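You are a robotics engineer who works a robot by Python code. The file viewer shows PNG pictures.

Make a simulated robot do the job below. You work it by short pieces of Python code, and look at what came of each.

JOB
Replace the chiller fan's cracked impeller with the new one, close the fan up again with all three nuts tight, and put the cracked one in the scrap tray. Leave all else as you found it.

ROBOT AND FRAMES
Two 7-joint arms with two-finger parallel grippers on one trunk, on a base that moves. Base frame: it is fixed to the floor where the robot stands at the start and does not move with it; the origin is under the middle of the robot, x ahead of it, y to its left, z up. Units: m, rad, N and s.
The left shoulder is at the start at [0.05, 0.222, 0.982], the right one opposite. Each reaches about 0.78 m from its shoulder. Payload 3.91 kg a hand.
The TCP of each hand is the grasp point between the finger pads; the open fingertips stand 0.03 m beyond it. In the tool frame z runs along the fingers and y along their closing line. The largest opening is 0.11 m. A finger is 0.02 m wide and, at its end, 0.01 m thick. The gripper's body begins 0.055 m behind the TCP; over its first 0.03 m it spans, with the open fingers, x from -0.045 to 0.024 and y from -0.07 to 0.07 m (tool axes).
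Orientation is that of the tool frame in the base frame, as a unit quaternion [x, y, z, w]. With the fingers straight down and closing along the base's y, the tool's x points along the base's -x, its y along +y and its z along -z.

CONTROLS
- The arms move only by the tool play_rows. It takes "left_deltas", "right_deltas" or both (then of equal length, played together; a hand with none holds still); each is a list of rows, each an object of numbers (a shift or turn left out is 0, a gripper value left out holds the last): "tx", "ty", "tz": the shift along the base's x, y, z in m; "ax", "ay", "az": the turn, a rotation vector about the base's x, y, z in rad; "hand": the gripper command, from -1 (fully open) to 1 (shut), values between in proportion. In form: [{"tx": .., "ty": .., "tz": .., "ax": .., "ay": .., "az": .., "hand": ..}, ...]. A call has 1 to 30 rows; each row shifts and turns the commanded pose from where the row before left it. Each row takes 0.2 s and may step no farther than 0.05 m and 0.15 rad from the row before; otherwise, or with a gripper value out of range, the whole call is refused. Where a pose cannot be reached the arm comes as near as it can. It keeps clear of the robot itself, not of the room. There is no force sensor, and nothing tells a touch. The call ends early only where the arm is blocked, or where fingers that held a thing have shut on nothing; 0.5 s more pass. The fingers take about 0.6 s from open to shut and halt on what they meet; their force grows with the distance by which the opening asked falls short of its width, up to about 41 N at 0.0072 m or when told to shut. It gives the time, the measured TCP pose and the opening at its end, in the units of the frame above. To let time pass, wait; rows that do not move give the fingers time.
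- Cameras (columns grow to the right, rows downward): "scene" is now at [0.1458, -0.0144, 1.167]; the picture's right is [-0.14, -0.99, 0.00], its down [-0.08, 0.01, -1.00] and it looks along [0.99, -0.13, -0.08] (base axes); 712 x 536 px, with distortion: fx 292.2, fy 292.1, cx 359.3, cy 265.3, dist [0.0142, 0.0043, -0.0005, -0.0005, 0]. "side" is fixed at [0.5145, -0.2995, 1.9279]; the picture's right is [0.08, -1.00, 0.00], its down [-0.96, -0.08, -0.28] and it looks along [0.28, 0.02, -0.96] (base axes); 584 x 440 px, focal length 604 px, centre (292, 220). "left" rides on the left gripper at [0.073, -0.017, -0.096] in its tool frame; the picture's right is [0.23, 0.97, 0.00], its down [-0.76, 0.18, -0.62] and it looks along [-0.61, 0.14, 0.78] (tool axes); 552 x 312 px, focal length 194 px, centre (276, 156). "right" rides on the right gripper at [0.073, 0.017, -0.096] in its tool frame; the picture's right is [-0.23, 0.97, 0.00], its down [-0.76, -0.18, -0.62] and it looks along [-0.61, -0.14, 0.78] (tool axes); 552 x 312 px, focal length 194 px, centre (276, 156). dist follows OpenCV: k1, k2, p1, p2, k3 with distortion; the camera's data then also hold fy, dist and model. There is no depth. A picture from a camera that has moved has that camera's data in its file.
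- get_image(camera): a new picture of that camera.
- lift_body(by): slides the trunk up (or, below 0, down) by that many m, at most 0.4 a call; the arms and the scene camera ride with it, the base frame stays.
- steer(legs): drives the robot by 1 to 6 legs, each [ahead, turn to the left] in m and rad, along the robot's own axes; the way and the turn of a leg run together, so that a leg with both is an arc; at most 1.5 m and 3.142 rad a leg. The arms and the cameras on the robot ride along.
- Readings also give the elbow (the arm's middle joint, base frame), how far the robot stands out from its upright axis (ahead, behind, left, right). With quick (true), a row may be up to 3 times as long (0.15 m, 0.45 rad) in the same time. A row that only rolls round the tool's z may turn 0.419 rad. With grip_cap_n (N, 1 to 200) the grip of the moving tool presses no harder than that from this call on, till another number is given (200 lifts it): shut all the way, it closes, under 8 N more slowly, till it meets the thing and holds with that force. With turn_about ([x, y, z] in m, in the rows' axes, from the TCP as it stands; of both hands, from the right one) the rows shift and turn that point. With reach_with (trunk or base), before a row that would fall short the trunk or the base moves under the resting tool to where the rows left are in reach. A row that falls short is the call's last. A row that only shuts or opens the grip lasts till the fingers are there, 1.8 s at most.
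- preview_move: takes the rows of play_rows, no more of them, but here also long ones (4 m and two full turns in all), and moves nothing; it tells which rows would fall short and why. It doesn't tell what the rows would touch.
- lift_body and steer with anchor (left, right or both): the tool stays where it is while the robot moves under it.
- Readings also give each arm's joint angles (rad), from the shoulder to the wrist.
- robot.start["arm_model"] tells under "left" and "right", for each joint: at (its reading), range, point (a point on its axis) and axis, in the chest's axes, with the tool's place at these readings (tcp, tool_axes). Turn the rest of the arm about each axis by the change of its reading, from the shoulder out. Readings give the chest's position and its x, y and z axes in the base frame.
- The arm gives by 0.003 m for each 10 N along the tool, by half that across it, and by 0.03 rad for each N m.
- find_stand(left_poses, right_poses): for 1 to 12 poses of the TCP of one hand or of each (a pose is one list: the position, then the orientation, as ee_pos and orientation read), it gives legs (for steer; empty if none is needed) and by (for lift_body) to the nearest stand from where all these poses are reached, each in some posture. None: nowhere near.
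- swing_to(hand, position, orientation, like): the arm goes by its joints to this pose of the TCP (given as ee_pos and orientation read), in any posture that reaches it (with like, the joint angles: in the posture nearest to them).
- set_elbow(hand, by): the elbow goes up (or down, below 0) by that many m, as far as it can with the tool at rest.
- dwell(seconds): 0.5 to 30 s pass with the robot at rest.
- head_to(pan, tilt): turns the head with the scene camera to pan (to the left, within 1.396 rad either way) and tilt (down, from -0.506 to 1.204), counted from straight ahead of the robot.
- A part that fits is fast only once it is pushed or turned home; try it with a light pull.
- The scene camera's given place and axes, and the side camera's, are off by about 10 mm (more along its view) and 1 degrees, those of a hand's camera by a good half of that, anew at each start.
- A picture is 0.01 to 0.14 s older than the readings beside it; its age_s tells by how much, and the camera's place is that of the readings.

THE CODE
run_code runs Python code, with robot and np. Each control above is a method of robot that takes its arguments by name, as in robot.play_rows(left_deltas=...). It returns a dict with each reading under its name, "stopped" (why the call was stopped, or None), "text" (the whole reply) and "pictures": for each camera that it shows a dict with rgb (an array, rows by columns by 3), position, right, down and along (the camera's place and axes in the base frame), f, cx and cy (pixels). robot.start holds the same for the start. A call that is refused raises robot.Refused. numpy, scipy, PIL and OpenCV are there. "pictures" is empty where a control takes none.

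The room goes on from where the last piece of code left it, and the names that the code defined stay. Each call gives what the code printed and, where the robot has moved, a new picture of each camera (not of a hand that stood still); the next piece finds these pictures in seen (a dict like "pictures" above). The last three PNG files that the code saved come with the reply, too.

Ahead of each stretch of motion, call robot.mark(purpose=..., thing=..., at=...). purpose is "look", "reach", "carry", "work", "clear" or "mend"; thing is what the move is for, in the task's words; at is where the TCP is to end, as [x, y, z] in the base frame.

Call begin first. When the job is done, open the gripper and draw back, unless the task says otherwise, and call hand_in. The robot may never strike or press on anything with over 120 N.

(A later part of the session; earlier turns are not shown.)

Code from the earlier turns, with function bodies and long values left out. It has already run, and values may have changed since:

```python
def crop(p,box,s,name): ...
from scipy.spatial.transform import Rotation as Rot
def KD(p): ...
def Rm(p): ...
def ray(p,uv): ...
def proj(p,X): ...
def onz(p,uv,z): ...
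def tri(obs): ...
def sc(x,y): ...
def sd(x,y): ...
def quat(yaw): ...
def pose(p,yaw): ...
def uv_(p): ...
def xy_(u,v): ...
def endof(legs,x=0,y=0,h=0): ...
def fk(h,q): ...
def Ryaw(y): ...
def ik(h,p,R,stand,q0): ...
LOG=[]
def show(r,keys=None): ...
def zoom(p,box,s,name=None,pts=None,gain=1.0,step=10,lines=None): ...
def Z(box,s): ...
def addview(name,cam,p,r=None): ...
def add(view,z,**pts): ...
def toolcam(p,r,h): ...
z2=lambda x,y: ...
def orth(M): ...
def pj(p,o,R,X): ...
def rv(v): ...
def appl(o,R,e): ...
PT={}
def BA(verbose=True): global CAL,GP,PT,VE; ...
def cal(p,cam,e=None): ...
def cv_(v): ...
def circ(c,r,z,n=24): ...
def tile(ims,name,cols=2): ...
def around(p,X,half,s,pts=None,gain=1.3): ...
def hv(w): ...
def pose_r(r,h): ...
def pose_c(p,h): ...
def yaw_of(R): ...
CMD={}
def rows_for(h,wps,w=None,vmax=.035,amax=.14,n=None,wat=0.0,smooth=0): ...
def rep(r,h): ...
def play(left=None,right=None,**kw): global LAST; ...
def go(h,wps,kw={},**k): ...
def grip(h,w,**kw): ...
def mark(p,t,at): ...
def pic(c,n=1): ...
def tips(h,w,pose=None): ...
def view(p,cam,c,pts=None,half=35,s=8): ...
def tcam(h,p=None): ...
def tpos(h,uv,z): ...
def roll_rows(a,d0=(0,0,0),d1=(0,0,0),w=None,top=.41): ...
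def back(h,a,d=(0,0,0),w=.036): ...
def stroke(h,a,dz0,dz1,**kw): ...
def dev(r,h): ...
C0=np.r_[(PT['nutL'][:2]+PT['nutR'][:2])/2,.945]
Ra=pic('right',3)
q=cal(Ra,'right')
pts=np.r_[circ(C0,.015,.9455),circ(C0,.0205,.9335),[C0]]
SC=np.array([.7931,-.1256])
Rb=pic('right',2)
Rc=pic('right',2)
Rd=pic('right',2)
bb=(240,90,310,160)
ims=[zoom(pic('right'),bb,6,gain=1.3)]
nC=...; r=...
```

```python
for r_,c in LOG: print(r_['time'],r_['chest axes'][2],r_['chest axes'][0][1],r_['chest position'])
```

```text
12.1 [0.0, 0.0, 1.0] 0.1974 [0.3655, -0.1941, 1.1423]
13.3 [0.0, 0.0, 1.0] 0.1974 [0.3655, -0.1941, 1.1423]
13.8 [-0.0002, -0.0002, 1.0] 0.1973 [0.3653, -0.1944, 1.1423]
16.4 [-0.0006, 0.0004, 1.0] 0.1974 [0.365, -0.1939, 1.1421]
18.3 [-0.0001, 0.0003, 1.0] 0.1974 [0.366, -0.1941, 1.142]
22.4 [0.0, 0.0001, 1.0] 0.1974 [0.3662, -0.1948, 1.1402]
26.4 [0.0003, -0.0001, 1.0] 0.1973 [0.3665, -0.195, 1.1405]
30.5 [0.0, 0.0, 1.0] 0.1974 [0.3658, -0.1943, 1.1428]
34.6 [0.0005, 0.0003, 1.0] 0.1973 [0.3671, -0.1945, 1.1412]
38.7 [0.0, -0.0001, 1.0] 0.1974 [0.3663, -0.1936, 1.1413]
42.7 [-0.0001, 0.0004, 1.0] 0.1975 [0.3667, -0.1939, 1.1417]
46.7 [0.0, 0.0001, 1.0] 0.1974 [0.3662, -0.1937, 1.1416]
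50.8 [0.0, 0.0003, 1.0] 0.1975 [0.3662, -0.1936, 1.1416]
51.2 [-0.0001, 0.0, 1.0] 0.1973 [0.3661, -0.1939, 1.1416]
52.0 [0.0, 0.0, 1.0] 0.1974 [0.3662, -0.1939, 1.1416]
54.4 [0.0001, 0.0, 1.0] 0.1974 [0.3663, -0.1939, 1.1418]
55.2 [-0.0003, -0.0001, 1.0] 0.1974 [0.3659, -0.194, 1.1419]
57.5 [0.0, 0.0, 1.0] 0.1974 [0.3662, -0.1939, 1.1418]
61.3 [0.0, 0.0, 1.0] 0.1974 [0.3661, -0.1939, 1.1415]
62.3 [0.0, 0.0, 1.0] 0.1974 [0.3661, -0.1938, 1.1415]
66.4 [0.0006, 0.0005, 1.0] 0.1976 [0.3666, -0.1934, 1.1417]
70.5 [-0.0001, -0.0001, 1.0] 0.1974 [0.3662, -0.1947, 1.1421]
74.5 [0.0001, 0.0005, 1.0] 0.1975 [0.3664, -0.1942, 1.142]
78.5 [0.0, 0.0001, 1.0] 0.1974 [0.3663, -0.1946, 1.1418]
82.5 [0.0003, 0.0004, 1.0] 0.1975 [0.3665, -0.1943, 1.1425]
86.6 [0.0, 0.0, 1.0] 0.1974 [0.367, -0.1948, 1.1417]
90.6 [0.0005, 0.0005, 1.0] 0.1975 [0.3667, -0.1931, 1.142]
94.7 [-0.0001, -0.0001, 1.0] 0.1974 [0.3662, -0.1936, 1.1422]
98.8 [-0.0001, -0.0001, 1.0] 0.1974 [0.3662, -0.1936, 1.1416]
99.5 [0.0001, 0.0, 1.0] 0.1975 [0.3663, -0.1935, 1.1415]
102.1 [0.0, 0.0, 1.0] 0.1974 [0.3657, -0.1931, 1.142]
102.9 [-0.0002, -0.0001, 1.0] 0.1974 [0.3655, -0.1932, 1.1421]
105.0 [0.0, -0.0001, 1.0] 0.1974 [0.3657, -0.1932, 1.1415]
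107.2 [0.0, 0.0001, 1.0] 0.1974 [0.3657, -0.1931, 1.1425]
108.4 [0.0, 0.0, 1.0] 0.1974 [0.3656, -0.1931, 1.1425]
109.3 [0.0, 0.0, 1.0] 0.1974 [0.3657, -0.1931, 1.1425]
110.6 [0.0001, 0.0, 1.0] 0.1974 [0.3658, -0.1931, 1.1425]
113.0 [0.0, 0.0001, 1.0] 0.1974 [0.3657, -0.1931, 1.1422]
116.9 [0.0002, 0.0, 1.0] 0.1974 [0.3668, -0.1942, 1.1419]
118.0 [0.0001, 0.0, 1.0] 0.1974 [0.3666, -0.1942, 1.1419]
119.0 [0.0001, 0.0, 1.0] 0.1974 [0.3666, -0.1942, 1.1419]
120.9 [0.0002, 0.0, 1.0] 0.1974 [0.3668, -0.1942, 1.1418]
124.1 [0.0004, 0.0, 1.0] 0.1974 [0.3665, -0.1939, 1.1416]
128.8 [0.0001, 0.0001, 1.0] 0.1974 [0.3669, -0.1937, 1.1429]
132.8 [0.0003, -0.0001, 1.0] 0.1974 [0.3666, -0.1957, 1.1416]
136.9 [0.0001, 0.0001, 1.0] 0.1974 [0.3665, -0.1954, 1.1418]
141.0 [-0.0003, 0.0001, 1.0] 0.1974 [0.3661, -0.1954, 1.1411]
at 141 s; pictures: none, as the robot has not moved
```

```python
ims=[]
for i in range(2):
    r=back('right',-5.8,(0,-.0004 if i==0 else 0,-.0022 if i==0 else -.003),w=.042);ims.append(zoom(pic('right'),bb,6,gain=1.3))
    r=stroke('right',5.8,.001,.003);ims.append(zoom(pic('right'),bb,6,gain=1.3));nC+=1
    if dev(r,'right')[2]>-2.4: print('free?');break
tile(ims,'a.png',4);print(nC)
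```

```text
t=145.1 right cmd [ 0.7935 -0.126   0.971  -4.62  ] read-cmd mm [-2.5  1.  -2.7] rot [ 0.    -0.003 -0.009] w 0.0421 q7 2.803 | cam [-1.4  0.  -1. ] [ 0.0034 -0.003  -0.0066]
t=149.2 right cmd [ 0.7935 -0.126   0.975   1.18  ] read-cmd mm [-2.3  0.  -5.4] rot [-0.002 -0.001  0.004] w 0.0282 q7 -2.82 | cam [-1.1  1.  -4.2] [-0.0011 -0.0002  0.0047]
t=153.2 right cmd [ 0.7935 -0.126   0.972  -4.62  ] read-cmd mm [-1.8  0.2 -1.1] rot [ 0.003  0.    -0.   ] w 0.0424 q7 2.791 | cam [-0.8  0.4 -0.7] [ 0.0042 -0.0032 -0.0002]
t=157.3 right cmd [ 0.7935 -0.126   0.976   1.18  ] read-cmd mm [-1.8 -0.6 -2.6] rot [-0.002 -0.001  0.001] w 0.0281 q7 -2.819 | cam [-1.2  1.1 -3.3] [-0.0002  0.0007  0.0017]
5
at 157 s; pictures: scene, side, a.png
```

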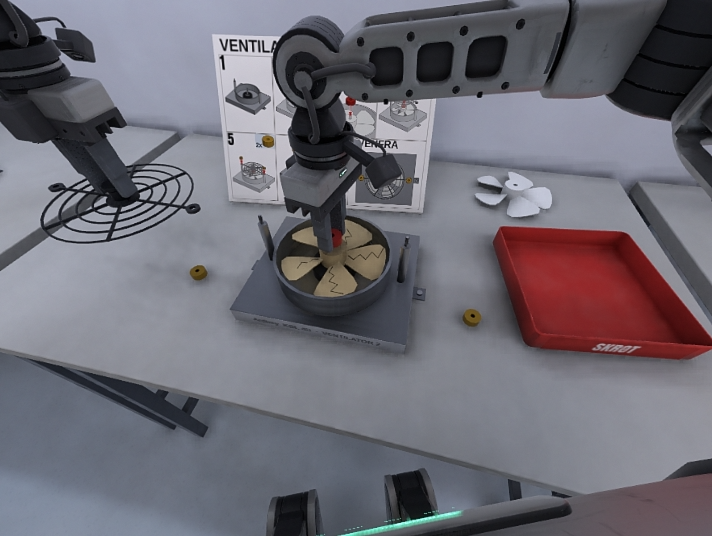

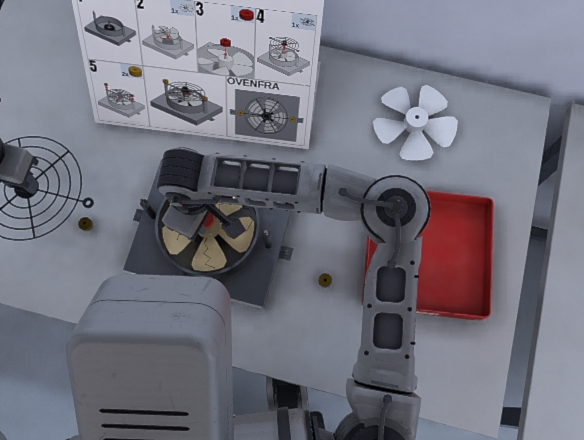

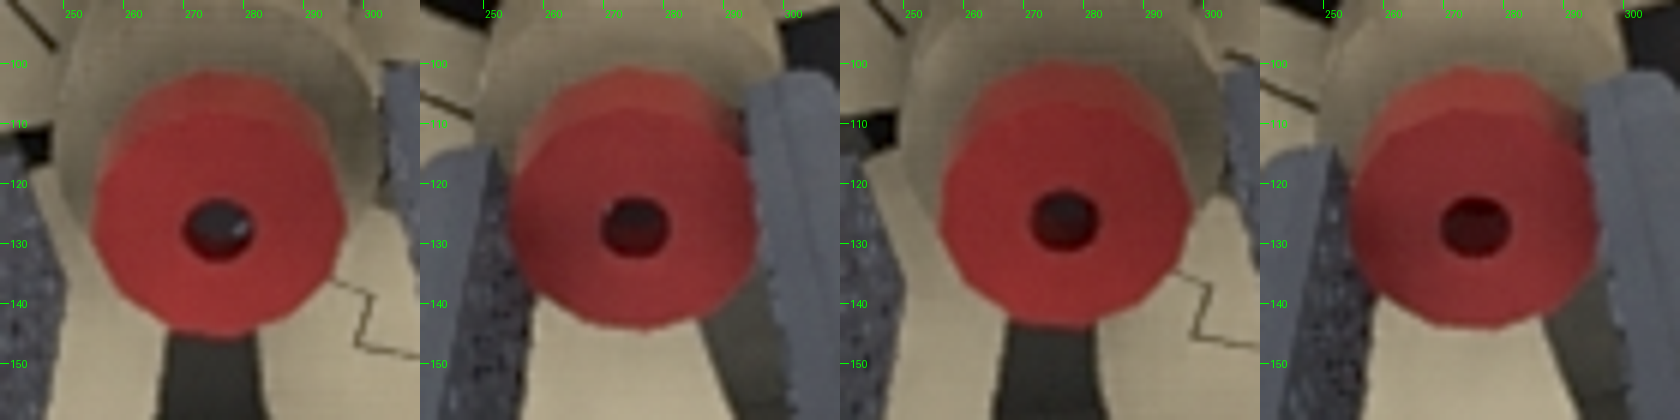

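```python
SC=CMD['right'][:2].copy();TC=np.array([.825,-.348])
mark('carry','red hub nut',[*TC,.884])
r=go('right',[CMD['right']+[0,0,.003,0]],n=1)
if dev(r,'right')[2]>-3.3:
    r=go('right',[[*SC,1.0,1.18],[.797,-.16,1.04,1.05],[.815,-.29,1.04,.7],[*TC,.97,.5],[*TC,.894,.45]],smooth=1,vmax=.028)
    r=go('right',[[*TC,.885,.45]],n=3)
    Sa=pic('scene',4);Da=pic('side',4);Ra=pic('right',2)
    pts=np.r_[circ(C0,.0205,.9335),circ(C0,.0205,.9035),[np.r_[C0[:2],.9455]]]
    tile([around(cal(Sa,'scene'),C0-[0,0,.02],30,12,pts),around(cal(Da,'side'),C0,30,12,pts),zoom(Ra,(235,90,315,170),9)],'a.png',3)
```

```text
t=157.7 right cmd [ 0.7935 -0.126   0.979   1.18  ] read-cmd mm [-1.5 -0.2 -4.3] rot [ 0.002  0.001 -0.001] w 0.0281 q7 -2.815 | cam [-1.3 -0.9 -2.9] [0.0006 0.     0.0002]
at 158 s; pictures: scene, side
```

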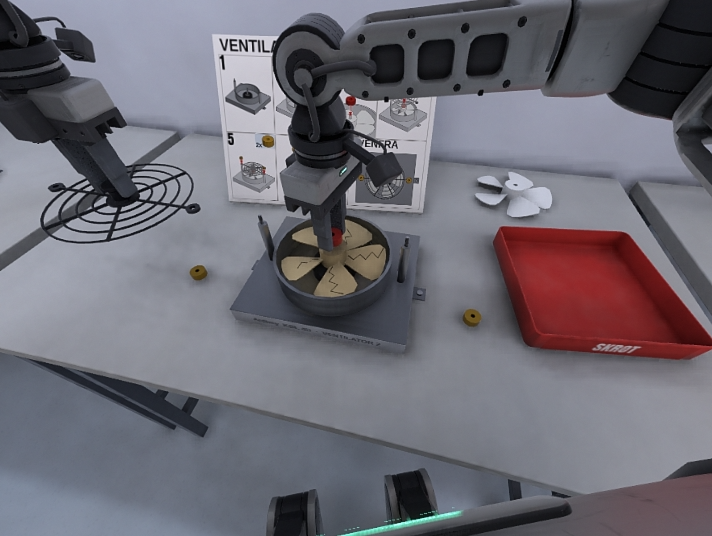

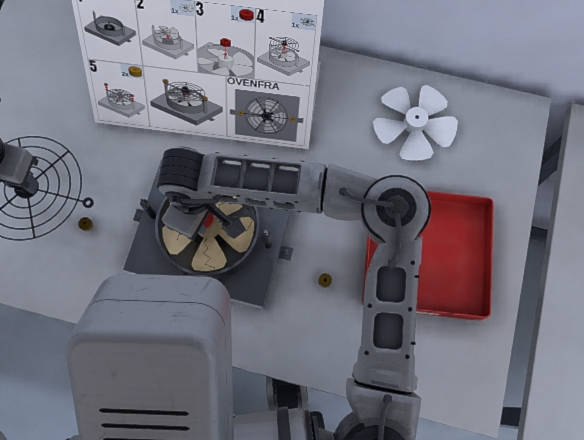

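```python
print(r['chest axes'])
bb2=(230,70,320,160)
tile([zoom(LOG[-4][0]['pictures']['right'],bb2,6),zoom(LOG[-2][0]['pictures']['right'],bb2,6),zoom(pic('right'),bb2,6)],'a.png',3)
```

```text
[[0.9803, 0.1975, 0.0], [-0.1975, 0.9803, -0.0002], [0.0, 0.0002, 1.0]]
at 158 s; pictures: a.png
```

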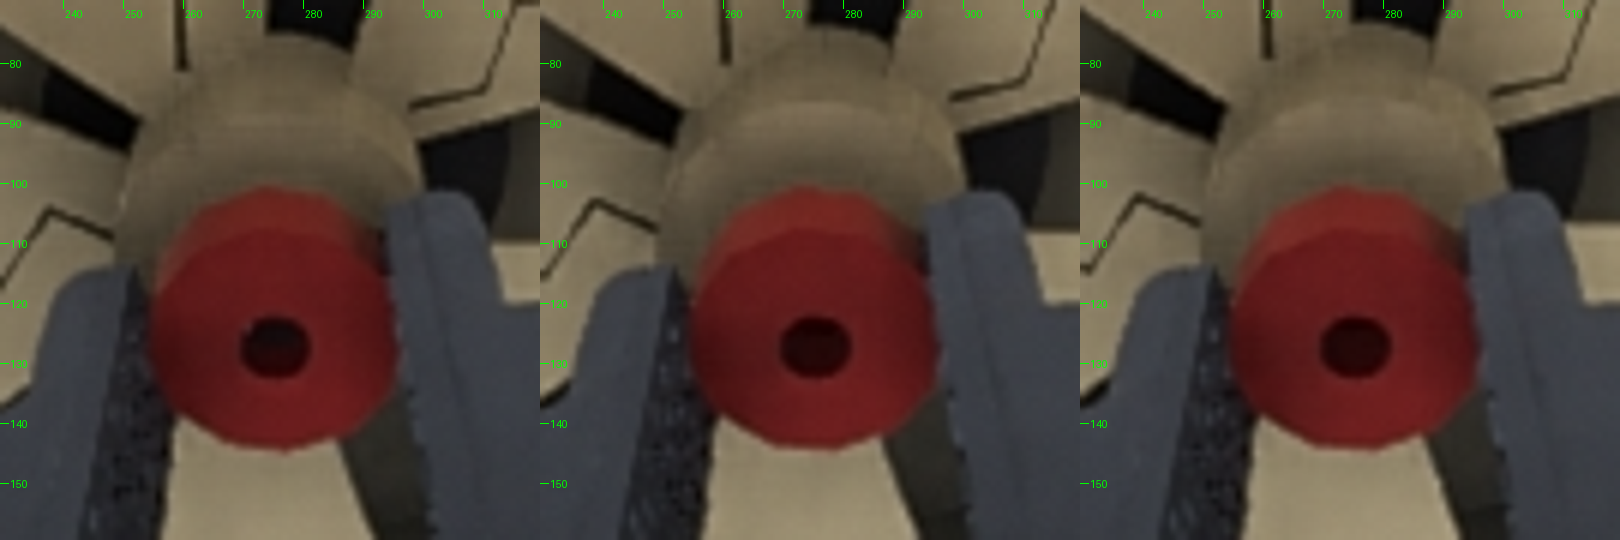

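```python
r=go('right',[[*SC,.992,1.18]],n=3)
assert dev(r,'right')[2]>-4.5 and r['right_width']>.026
r=go('right',[[*SC,1.005,1.18],[.797,-.16,1.04,1.05],[.815,-.29,1.04,.7],[*TC,.97,.5],[*TC,.895,.45]],smooth=1,vmax=.028)
r=go('right',[[*TC,.885,.45]],n=3)
Sa=pic('scene',4);Da=pic('side',4);Ra=pic('right',2)
pts=np.r_[circ(C0,.0205,.9335),circ(C0,.0205,.9035),[np.r_[C0[:2],.9455]]]
tile([around(cal(Sa,'scene'),C0-[0,0,.02],30,10,pts),around(cal(Da,'side'),C0,30,10,pts),zoom(Ra,(235,90,315,170),7)],'a.png',3)
```

```text
t=158.6 right cmd [ 0.7935 -0.126   0.992   1.18  ] read-cmd mm [-1.3 -0.5 -3.9] rot [ 0.001 -0.002 -0.001] w 0.0281 q7 -2.82 | cam [-1.2 -0.3 -2.3] [ 0.0004 -0.0025 -0.0026]
t=162.1 right cmd [ 0.825 -0.348  0.895  0.45 ] read-cmd mm [-1.3  0.5 -2. ] rot [-0.002 -0.002 -0.004] w 0.0281 q7 -2.443 | cam [-2.1  1.4 -1.5] [-0.0004 -0.0019 -0.0052]
t=162.9 right cmd [ 0.825 -0.348  0.885  0.45 ] read-cmd mm [-1.8  0.3 -1.3] rot [-0.004 -0.001 -0.004] w 0.0281 q7 -2.445 | cam [-1.3  0.7 -0.2] [-0.0033 -0.0006 -0.0044]
at 163 s; pictures: scene, right, side, a.png
```

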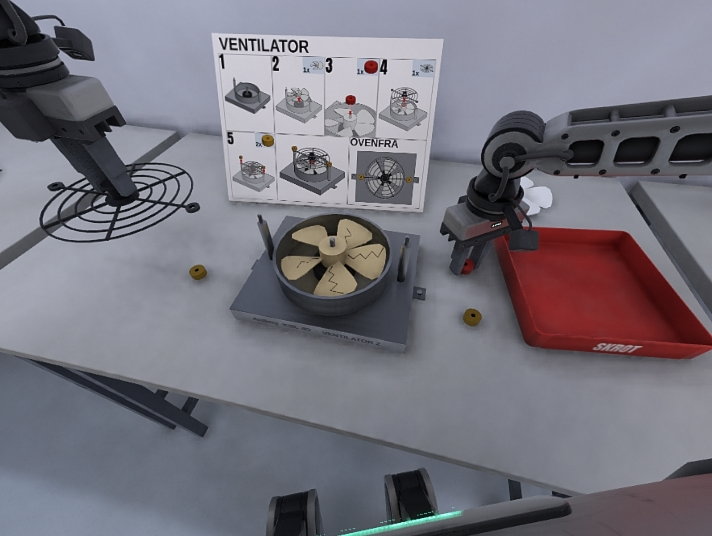

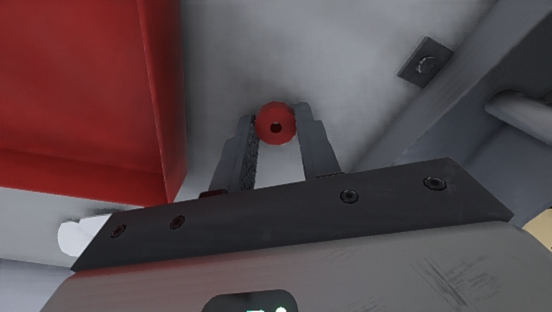

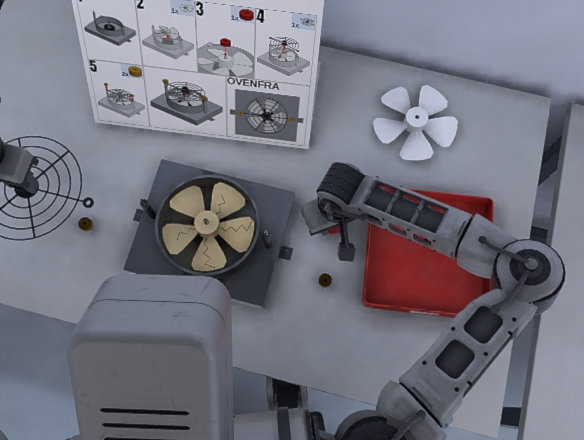

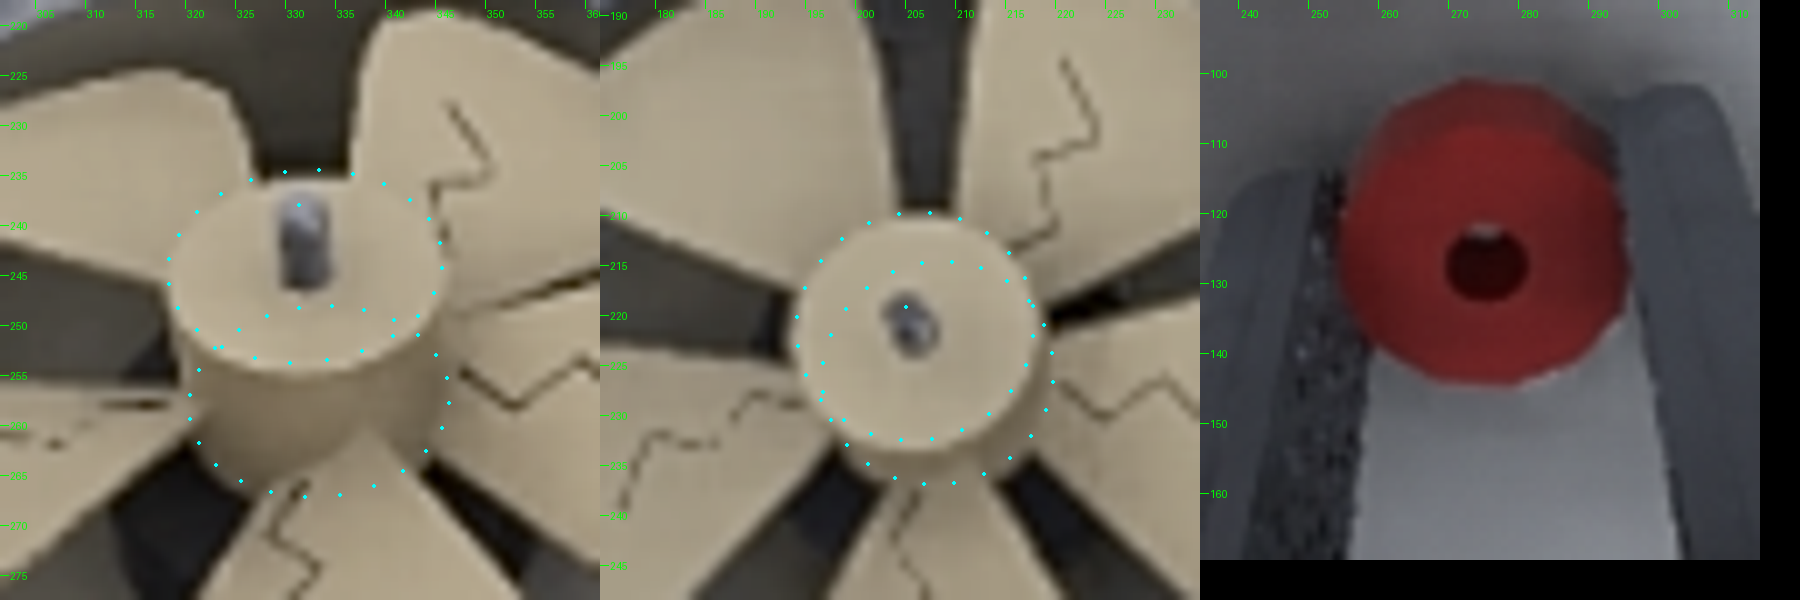

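```python
qs,qd=cal(Sa,'scene'),cal(Da,'side')
def oncyl(p,uv,c,R_):
    o,d=ray(p,uv);a=d[:2]@d[:2];b=2*(o[:2]-c[:2])@d[:2];cc=(o[:2]-c[:2])@(o[:2]-c[:2])-R_**2
    return o+d*(-b-np.sqrt(b*b-4*a*cc))/(2*a)
print(oncyl(qs,(338.2,260.0),C0,.021),oncyl(qs,(332,254.8),C0,.021),oncyl(qs,(327,267),C0,.021))
zs=Z((250,190),7);zd=Z((130,160),7)
for a,b in [((753,660),(679,705)),((446,725),(430,730)),((915,380),(838,398)),((850,630),(775,650)),((255,463),(255,446)),((325,630),(328,661))]:
    X,e=tri([(qs,zs(*a)),(qd,zd(*b))]);d=X-C0;print(X,e,np.hypot(d[0],d[1]),np.arctan2(d[1],d[0]))
print(r['text'])
```

```text
[ 0.7736 -0.1366  0.9181] [ 0.7711 -0.1286  0.9318] [ 0.7725 -0.1186  0.9023]
[ 0.7294 -0.1674  0.9189] [0.0002, 0.0002] 0.07471600358396852 -2.562526114887949
[ 0.7208 -0.1051  0.905 ] [0.0002, 0.0002] 0.07428070024658358 2.849585581727091
[ 0.8109 -0.199   0.9182] [0.0006, 0.0006] 0.07494147420793178 -1.3149622100440364
[ 0.7483 -0.1874  0.9054] [0.0009, 0.0009] 0.07488239213170202 -2.1928664909338993
[ 0.7896 -0.0519  0.9065] [0.0002, 0.0002] 0.0746858894322983 1.602337065788241
[ 0.7332 -0.0804  0.9189] [0.0002, 0.0002] 0.0746428443154685 2.476172667504395
time: 162.9
left_ee_pos: [0.81, 0.1668, 1.0362]
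left_orientation: [0.996, -0.087, 0.0, 0.001]
left_width: 0.0267
left_joint angles: [1.99, 0.773, -1.936, 1.449, -1.267, 1.543, 0.243]
left_elbow: [0.54, 0.2636, 1.2261]
right_ee_pos: [0.8232, -0.3477, 0.8837]
right_orientation: [-0.221, 0.975, -0.002, 0.0]
right_width: 0.0281
right_joint angles: [1.655, 0.948, -1.906, 1.894, -1.609, 1.306, -2.445]
right_elbow: [0.6903, -0.5891, 1.1519]
right joints allow a turn about the tool's z of: [5.411, -0.524]
trunk travel left (down, up): [-0.384, 0.099]
robot x, y, heading: [0.3648, -0.1954, 0.201]
stands out: [0.604, 0.293, 0.487, 0.522]
chest position: [0.3659, -0.194, 1.1409]
chest axes: [[0.9803, 0.1974, 0.0], [-0.1974, 0.9803, -0.0001], [0.0, 0.0001, 1.0]]
head pan, tilt: [-0.152, 0.852]
at 163 s; pictures: none, as the robot has not moved
```

```python
mark('clear','red hub nut',[*TC,.96])
r=play(right=[dict(hand=hv(.06))])
mark('reach','cracked impeller',[*SC,.952])
r=go('right',[[*TC,.96,.45],[.815,-.29,1.035,.3],[.797,-.16,1.035,-.1],[*SC,.99,-.2]],smooth=1,vmax=.033)
Ra=pic('right',3);q=cal(Ra,'right')
pts=np.r_[circ(C0,.021,.932),[C0]]
zoom(q,(235,65,315,145),10,'a.png',proj(q,pts),1.1)
```

```text
t=163.4 right cmd [ 0.825 -0.348  0.885  0.45 ] read-cmd mm [-1.3  1.3 -2. ] rot [-0.004 -0.001 -0.004] w 0.0603 q7 -2.443 | cam [-1.4  1.3 -1.6] [-0.0043 -0.0018 -0.0052]
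t=166.4 right cmd [ 0.7935 -0.126   0.99   -0.2   ] read-cmd mm [ 0.3  1.1 -3.2] rot [-0.004 -0.004 -0.002] w 0.0603 q7 -1.452 | cam [ 1.   3.  -2.5] [-0.0042 -0.0035  0.0003]
at 166 s; pictures: scene, right, side, a.png
```

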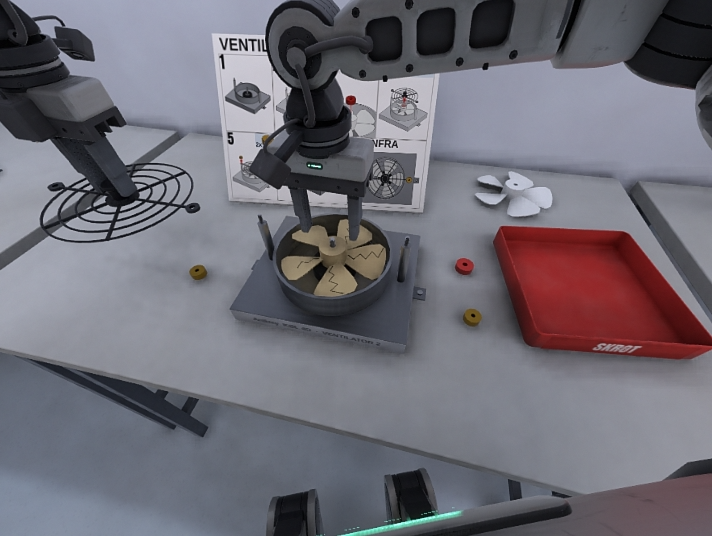

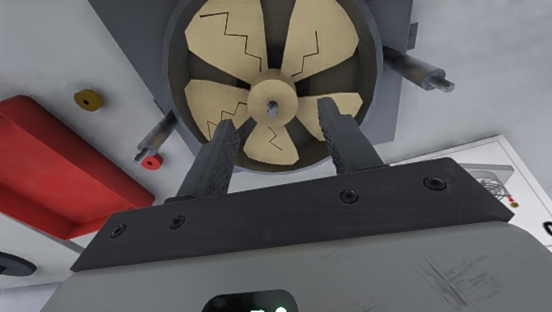

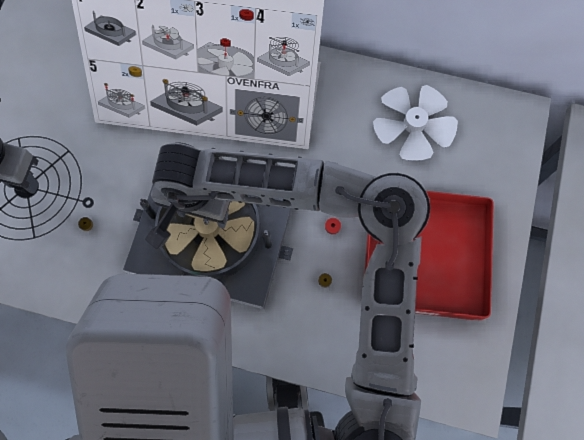

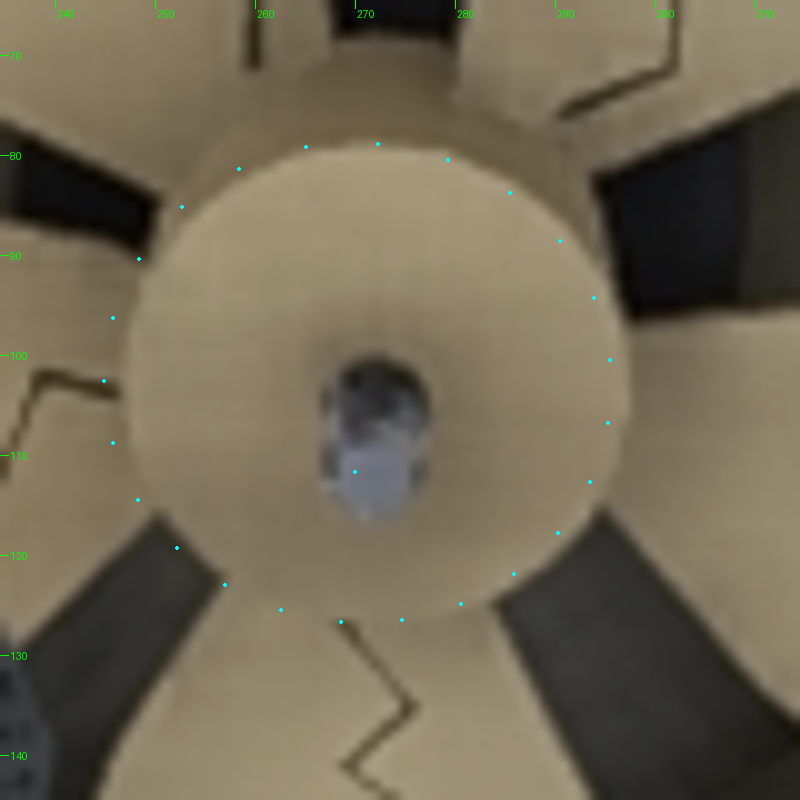

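```python
t=tpos('right',(272.0,112.2),.9872-.9455);print(t,Ryaw(-.2)@t)
c=(CMD['right'][:3]+Ryaw(-.2)@t*.8)[:2]
r=go('right',[[*c,.954,-.2]],vmax=.018);I0=pic('right',2)
r=grip('right',0);I1=pic('right',2);CI=c.copy()
qd0=cv_('D0');tr=np.array([onz(qd0,uv,.88) for uv in [(374,186),(494,199),(490,317),(363,303)]]);TY=tr.mean(0)[:2];print(tr,TY)
mark('carry','cracked impeller',[*TY,.905])
r=go('right',[[*c,.964,-.2]],n=3);I2=pic('right',2)
bb=(225,75,325,175)
tile([zoom(x,bb,6,gain=1.2) for x in(I0,I1,I2)],'a.png',3)
```

```text
[ 0.0016 -0.0022  0.0417] [-0.002  -0.0019 -0.0417]
t=167.6 right cmd [ 0.7919 -0.1275  0.954  -0.2   ] read-cmd mm [-2.2 -0.5 -2.7] rot [-0.002 -0.004 -0.   ] w 0.0603 q7 -1.429 | cam [-1.2  1.6 -0.9] [-0.0034 -0.0038  0.0008]
t=168.6 right cmd [ 0.7919 -0.1275  0.954  -0.2   ] read-cmd mm [-2.1 -0.3 -2.5] rot [-0.002 -0.004 -0.   ] w 0.0408 q7 -1.429 | cam [-1.1  1.7 -0.7] [-0.0034 -0.0035  0.0005]
[[ 0.8995 -0.419   0.88  ]
 [ 0.8925 -0.6402  0.88  ]
 [ 0.6751 -0.6311  0.88  ]
 [ 0.6812 -0.4095  0.88  ]] [ 0.7871 -0.5249]
t=169.6 right cmd [ 0.7919 -0.1275  0.964  -0.2   ] read-cmd mm [-1.4 -0.3 -3. ] rot [ 0.002 -0.004 -0.   ] w 0.0408 q7 -1.435 | cam [-2.1  0.8 -2.3] [ 0.0006 -0.0036  0.0015]
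at 170 s; pictures: scene, right, side, a.png
```

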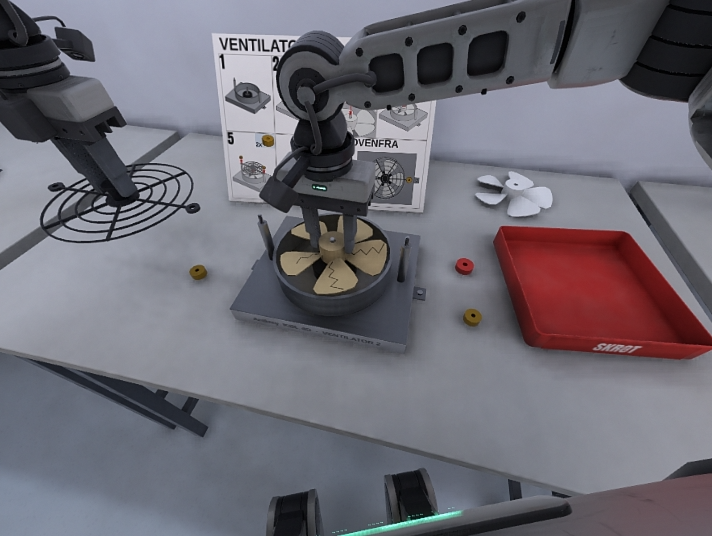

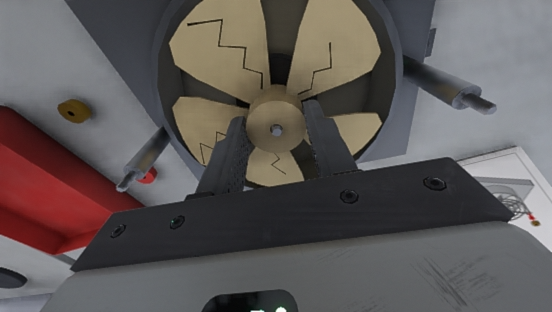

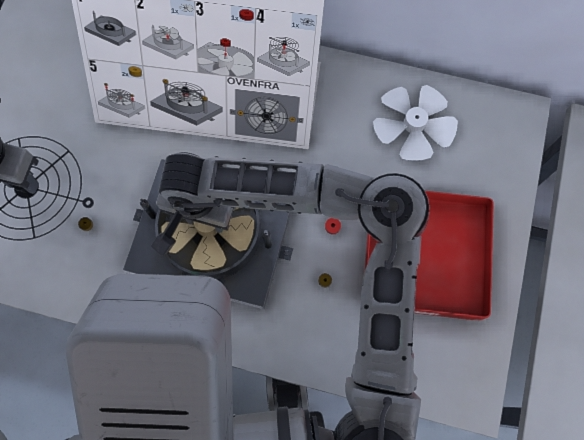

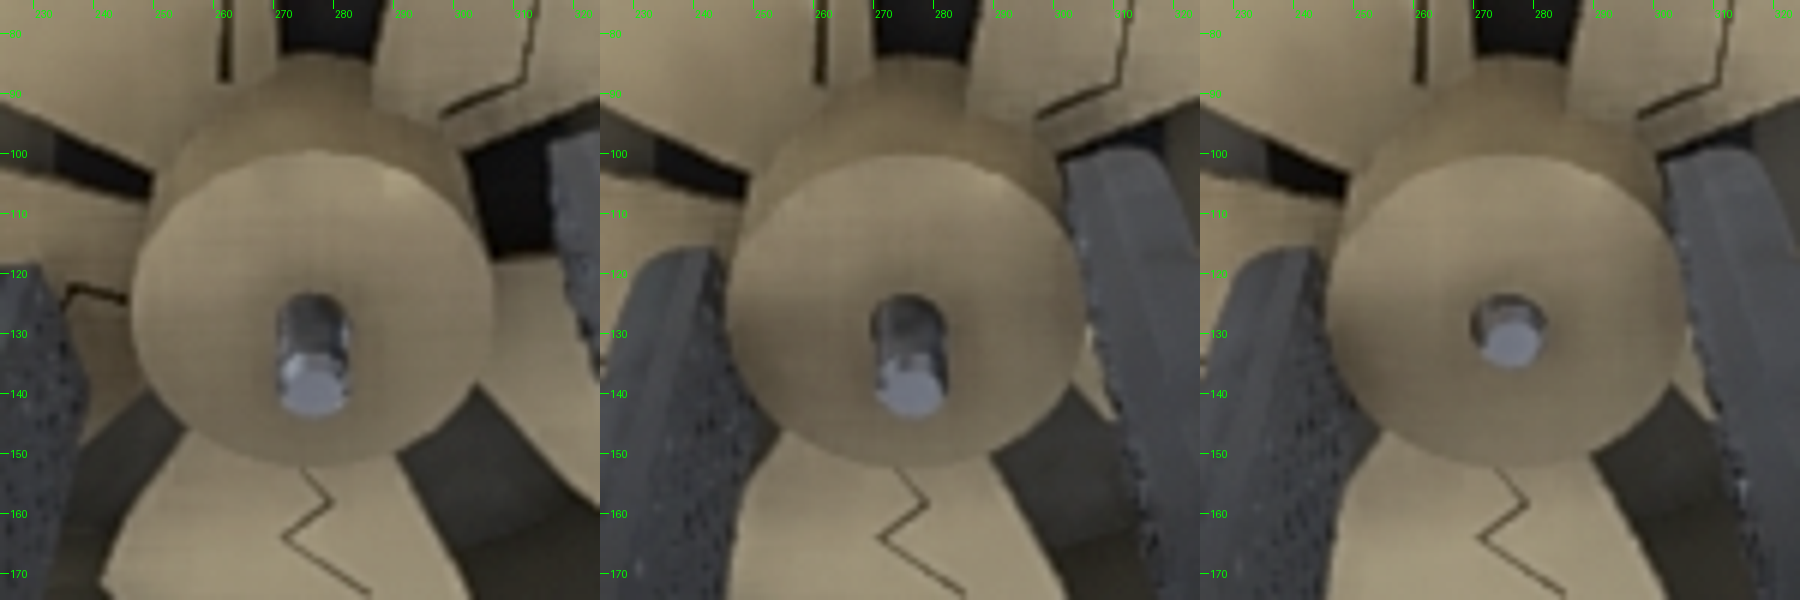

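```python
r=go('right',[[*CI,1.008,-.2]],vmax=.012);I3=pic('right',2);S3=pic('scene',3)
assert r['right_width']>.038 and dev(r,'right')[2]>-5
r=go('right',[[*CI,1.035,-.2],[.791,-.16,1.06,-.22],[.789,-.36,1.06,-.4],[*TY,1.0,-.55],[*TY,.918,-.55]],smooth=1,vmax=.035)
r=go('right',[[*TY,.905,-.55]],n=3)
Sa=pic('scene',4);Da=pic('side',4);La=pic('left',3)
pts=np.r_[circ(C0,.0205,.902),[np.r_[C0[:2],.9455]]]
tile([around(cal(Sa,'scene'),C0-[0,0,.03],35,9,pts,1.6),around(cal(Da,'side'),C0,35,9,pts,1.6),around(cal(La,'left'),C0-[0,0,.04],63,5,pts,1.6)],'a.png',3)
```

```text
t=170.9 right cmd [ 0.7919 -0.1275  1.008  -0.2   ] read-cmd mm [-1.9 -2.1 -2.6] rot [-0.002 -0.004 -0.   ] w 0.0408 q7 -1.456 | cam [-1.4  0.  -3.1] [-0.0012 -0.0027  0.0002]
t=174.7 right cmd [ 0.7871 -0.5249  0.918  -0.55  ] read-cmd mm [-2.1 -2.9 -3.4] rot [0.    0.    0.003] w 0.0408 q7 -1.932 | cam [-0.8 -0.5 -2.4] [-0.0011 -0.0029  0.0053]
t=175.7 right cmd [ 0.7871 -0.5249  0.905  -0.55  ] read-cmd mm [-1.1 -3.3 -1.8] rot [-0.001 -0.002  0.003] w 0.0408 q7 -1.932 | cam [-0.3 -2.5 -0.7] [-0.0024 -0.002   0.0005]
at 176 s; pictures: scene, right, side, a.png
```

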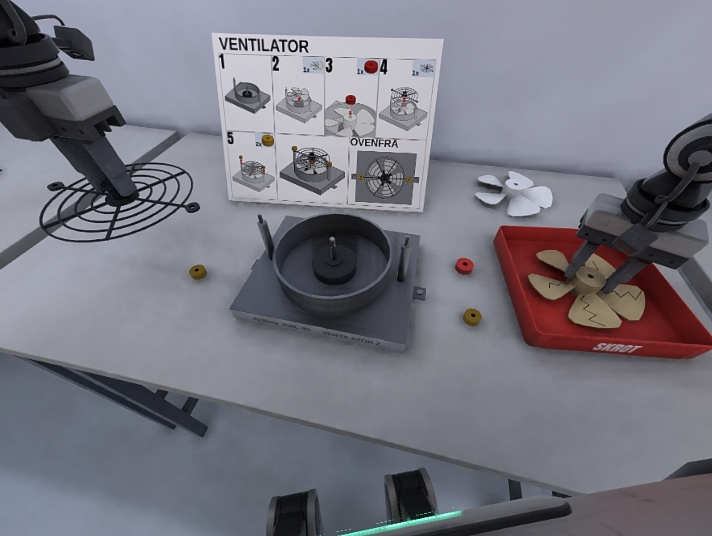

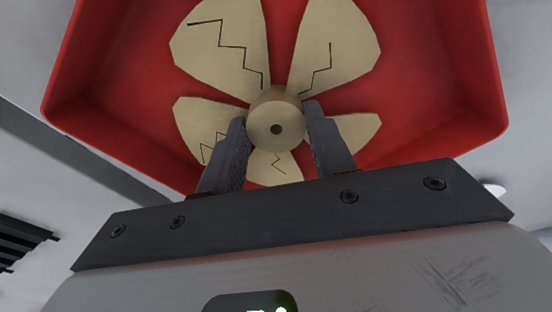

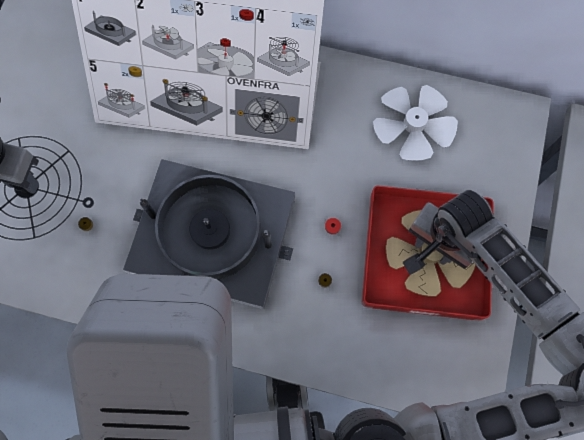

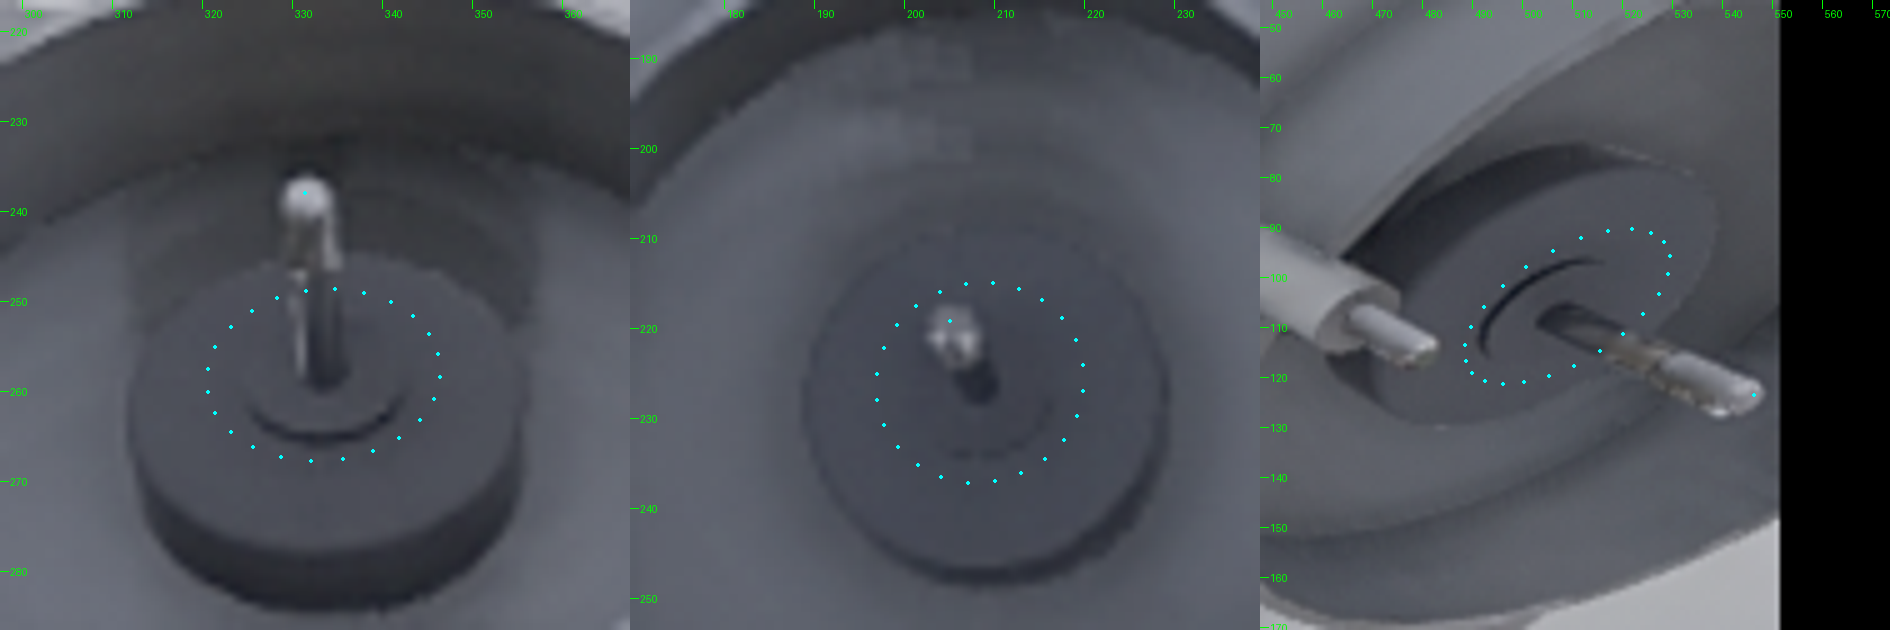

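```python
NW=PT['new'].copy();print(onz(cv_('D0'),(416.5,116.3),.881),onz(cv_('S1'),(515.25,184),.881))
def tiltvec(yaw,t): return np.array([np.sin(yaw),-np.cos(yaw),0])*t   # fingers swing away from the camera side
for yaw,t in [(-.55,0),(-.55,.12),(-.55,.2),(-.4,.2),(-.55,.28)]:
    d=np.array([1.05,-.4944,.96])-CMD['right'][:3];v=tiltvec(yaw,t)
    rows=[dict(tz=.055,az=yaw+.55),dict(ax=v[0],ay=v[1]),dict(tx=d[0],ty=d[1],tz=d[2]-.055),dict(tz=-.06)]
    print(yaw,t,rv(v)@[0,0,-1],robot.preview_move(right_deltas=rows)['text'])
    print(ik('right',[1.05,-.4944,.90],rv(v)@Ryaw(yaw),(.366,-.194,.1987,1.1416),[1.6,.7,-1.87,.6,-1.3,1.4,-2.6]))
```

```text
[ 1.0469 -0.4936  0.881 ] [ 1.0431 -0.4915  0.881 ]
-0.55 0 [ 0.  0. -1.] right hand would fall short: row 3, 4 (row 3: the arm is stretched; short by 0.011 m and 0.0 rad; no clear posture reaches the last pose from here; it does with the base 0.1 m ahead and 0.0 to the left; it does with the tool turned by [0.122, -0.506, 0.0] rad about the base axes; with reach_with the robot looks for a place from which the rows are in reach)
(array([ 1.4968,  0.4176, -1.8306,  0.1369, -1.2939,  1.4444, -2.6794]), np.float64(0.0097), np.float64(0.02), array([ 0.7525, -0.4479,  1.1158]))
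-0.55 0.12 [ 0.1021 -0.0626 -0.9928] every row is in reach
(array([ 1.548 ,  0.5479, -1.8958,  0.4496, -1.3464,  1.3124, -2.4971]), np.float64(0.0), np.float64(0.0), array([ 0.7448, -0.486 ,  1.1293]))
-0.55 0.2 [ 0.1694 -0.1038 -0.9801] every row is in reach
(array([ 1.5862,  0.6378, -1.9266,  0.668 , -1.4312,  1.2245, -2.3547]), np.float64(0.0), np.float64(0.0), array([ 0.7363, -0.5115,  1.1385]))
-0.4 0.2 [ 0.183  -0.0774 -0.9801] every row is in reach
(array([ 1.5859,  0.6597, -1.9143,  0.6919, -1.4227,  1.2062, -2.5063]), np.float64(0.0), np.float64(0.0), array([ 0.7339, -0.5175,  1.1386]))
-0.55 0.28 [ 0.2356 -0.1444 -0.9611] every row is in reach
(array([ 1.6122,  0.6939, -1.9531,  0.8166, -1.524 ,  1.1552, -2.2361]), np.float64(0.0), np.float64(0.0), array([ 0.7297, -0.527 ,  1.1442]))
at 176 s; pictures: scene, side
```

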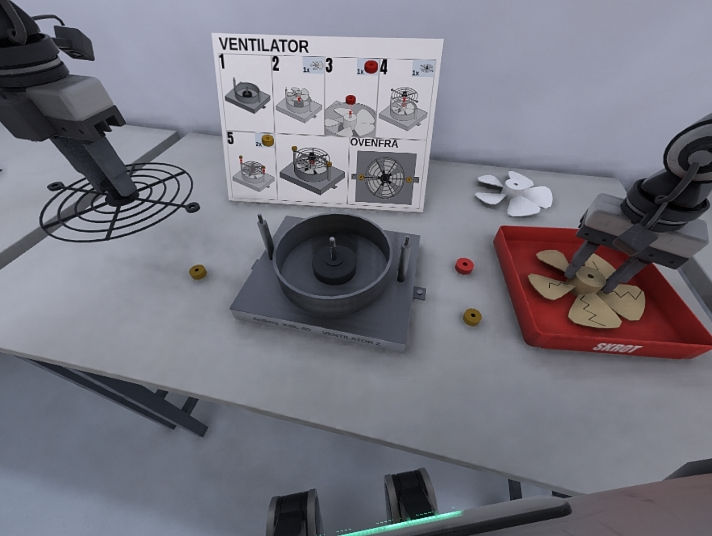

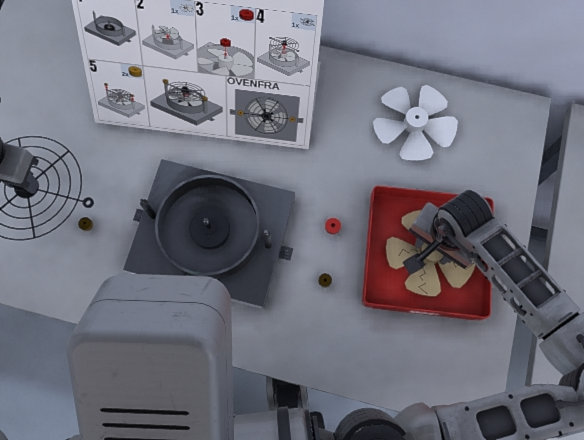

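```python
TILT={'left':0.,'right':0.}
def Rcmd(h): return rv(tiltvec(CMD[h][3],TILT[h]))@Ryaw(CMD[h][3])
def rep(r,h):
    a,Ra=pose_r(r,h);e=Rot.from_matrix(Ra@Rcmd(h).T).as_rotvec()
    s=f"t={r['time']} {h} cmd {CMD[h]} read-cmd mm {np.round((a-CMD[h][:3])*1e3,1)} rot {np.round(e,3)} w {r[h+'_width']} q7 {r[h+'_joint angles'][6]}"
    b,Rb=pose_c(r['pictures'][h],h);s+=f" | cam {np.round((b-CMD[h][:3])*1e3,1)} {np.round(Rot.from_matrix(Rb@Rcmd(h).T).as_rotvec(),4)} ch {r['chest axes'][2][:2]}"
    print(s)
def addtilt(rows,yaw,t,i0,i1):
    v=tiltvec(yaw,t)/(i1-i0)
    for x in rows[i0:i1]: x['ax']=float(v[0]);x['ay']=float(v[1])
    return rows
mark('clear','cracked impeller',[*TY,.95])
r=play(right=[dict(hand=hv(.062))])
NT=np.array([1.0465-.003+.001,-.4933+.0018])
mark('reach','new impeller',[*NT,.902])
rows=rows_for('right',[[*TY,.955,-.55],[1.02,-.493,.955,-.55],[*NT,.937,-.55]],smooth=1,vmax=.03)
TILT['right']=.14
r=play(right=addtilt(rows,-.55,.14,2,len(rows)-3))
print(r['right_joint angles'],r['chest position'])
Ra=pic('right',3);q=cal(Ra,'right');Sa=pic('scene',3);Rn=r
pts=np.r_[circ([1.0465,-.4933],.021,.881),[[1.0465,-.4933,.881]]]
zoom(q,(235,65,315,145),10,'a.png',proj(q,pts),.8)
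```

```text
t=176.2 right cmd [ 0.7871 -0.5249  0.905  -0.55  ] read-cmd mm [-1.  -3.4 -1.9] rot [-0.001 -0.002  0.003] w 0.0618 q7 -1.932 | cam [-0.3 -2.5 -0.7] [-0.0026 -0.0022  0.0004] ch [0.0001, 0.0001]
t=179.0 right cmd [ 1.0445 -0.4915  0.937  -0.55  ] read-cmd mm [ 1.5 -2.  -2.4] rot [ 0.002  0.    -0.002] w 0.0618 q7 -2.403 | cam [ 0.8 -0.4 -0.4] [ 0.001   0.0007 -0.0013] ch [0.0002, 0.0001]
[1.628, 0.634, -1.868, 0.625, -1.421, 1.353, -2.403] [0.3661, -0.1937, 1.1421]
at 179 s; pictures: scene, right, side, a.png
```

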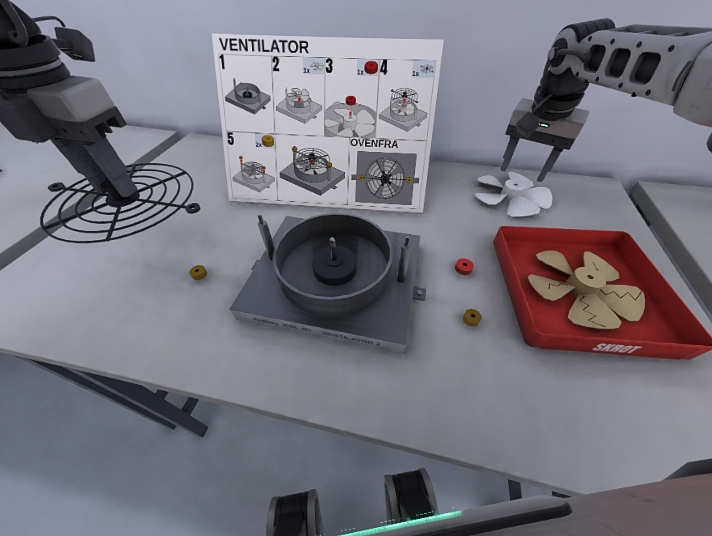

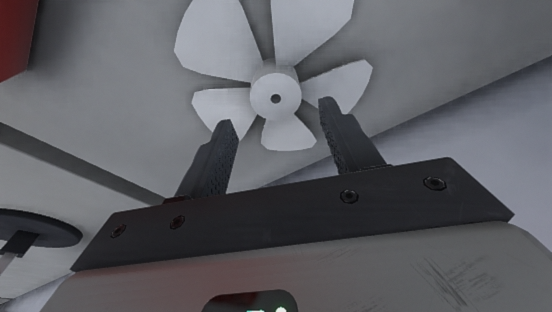

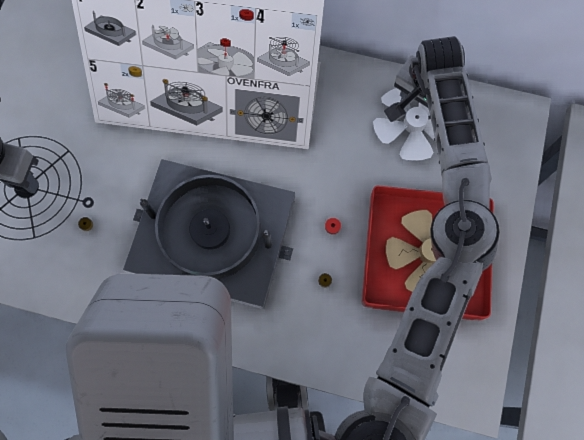

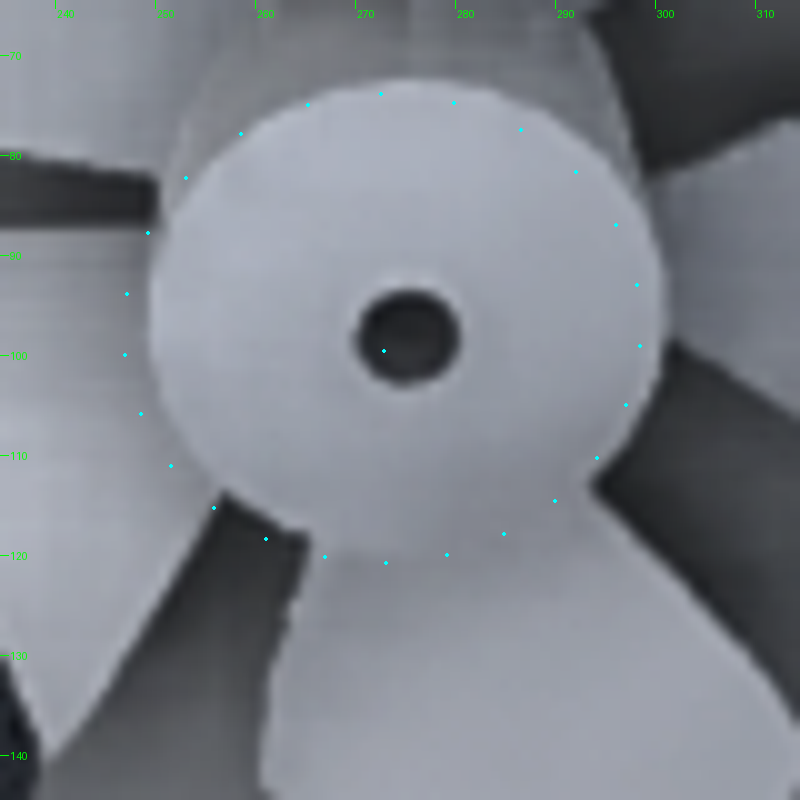

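```python
X=onz(q,(275.2,98.2),.881);pc,Rc_=pose_c(Ra,'right');print(X,X-pc)
d=Rcmd('right')[:,2]
NT=(CMD['right'][:3]+(X-pc)-.025*d)[:2];print(NT)
r=go('right',[[*NT,.9028,-.55]],vmax=.017);N0=pic('right',2)
r=grip('right',0);N1=pic('right',3);RN1=r
tile([zoom(x,bb,8,gain=1.0) for x in(N0,N1)],'a.png',2)
```

```text
[ 1.047  -0.4911  0.881 ] [ 0.0017  0.0008 -0.0556]
[ 1.0432 -0.4889]
t=180.2 right cmd [ 1.0432 -0.4889  0.9028 -0.55  ] read-cmd mm [-0.4 -1.9 -3.1] rot [ 0.002 -0.002 -0.004] w 0.0618 q7 -2.377 | cam [-0.  -1.2 -0.9] [ 0.0003 -0.0037 -0.0023] ch [0.0001, 0.0001]
t=181.0 right cmd [ 1.0432 -0.4889  0.9028 -0.55  ] read-cmd mm [-0.5 -2.  -3.2] rot [ 0.002 -0.002 -0.004] w 0.0389 q7 -2.377 | cam [-0.  -1.2 -1. ] [ 0.0001 -0.0032 -0.0023] ch [0.0001, 0.0001]
at 181 s; pictures: scene, right, side, a.png
```

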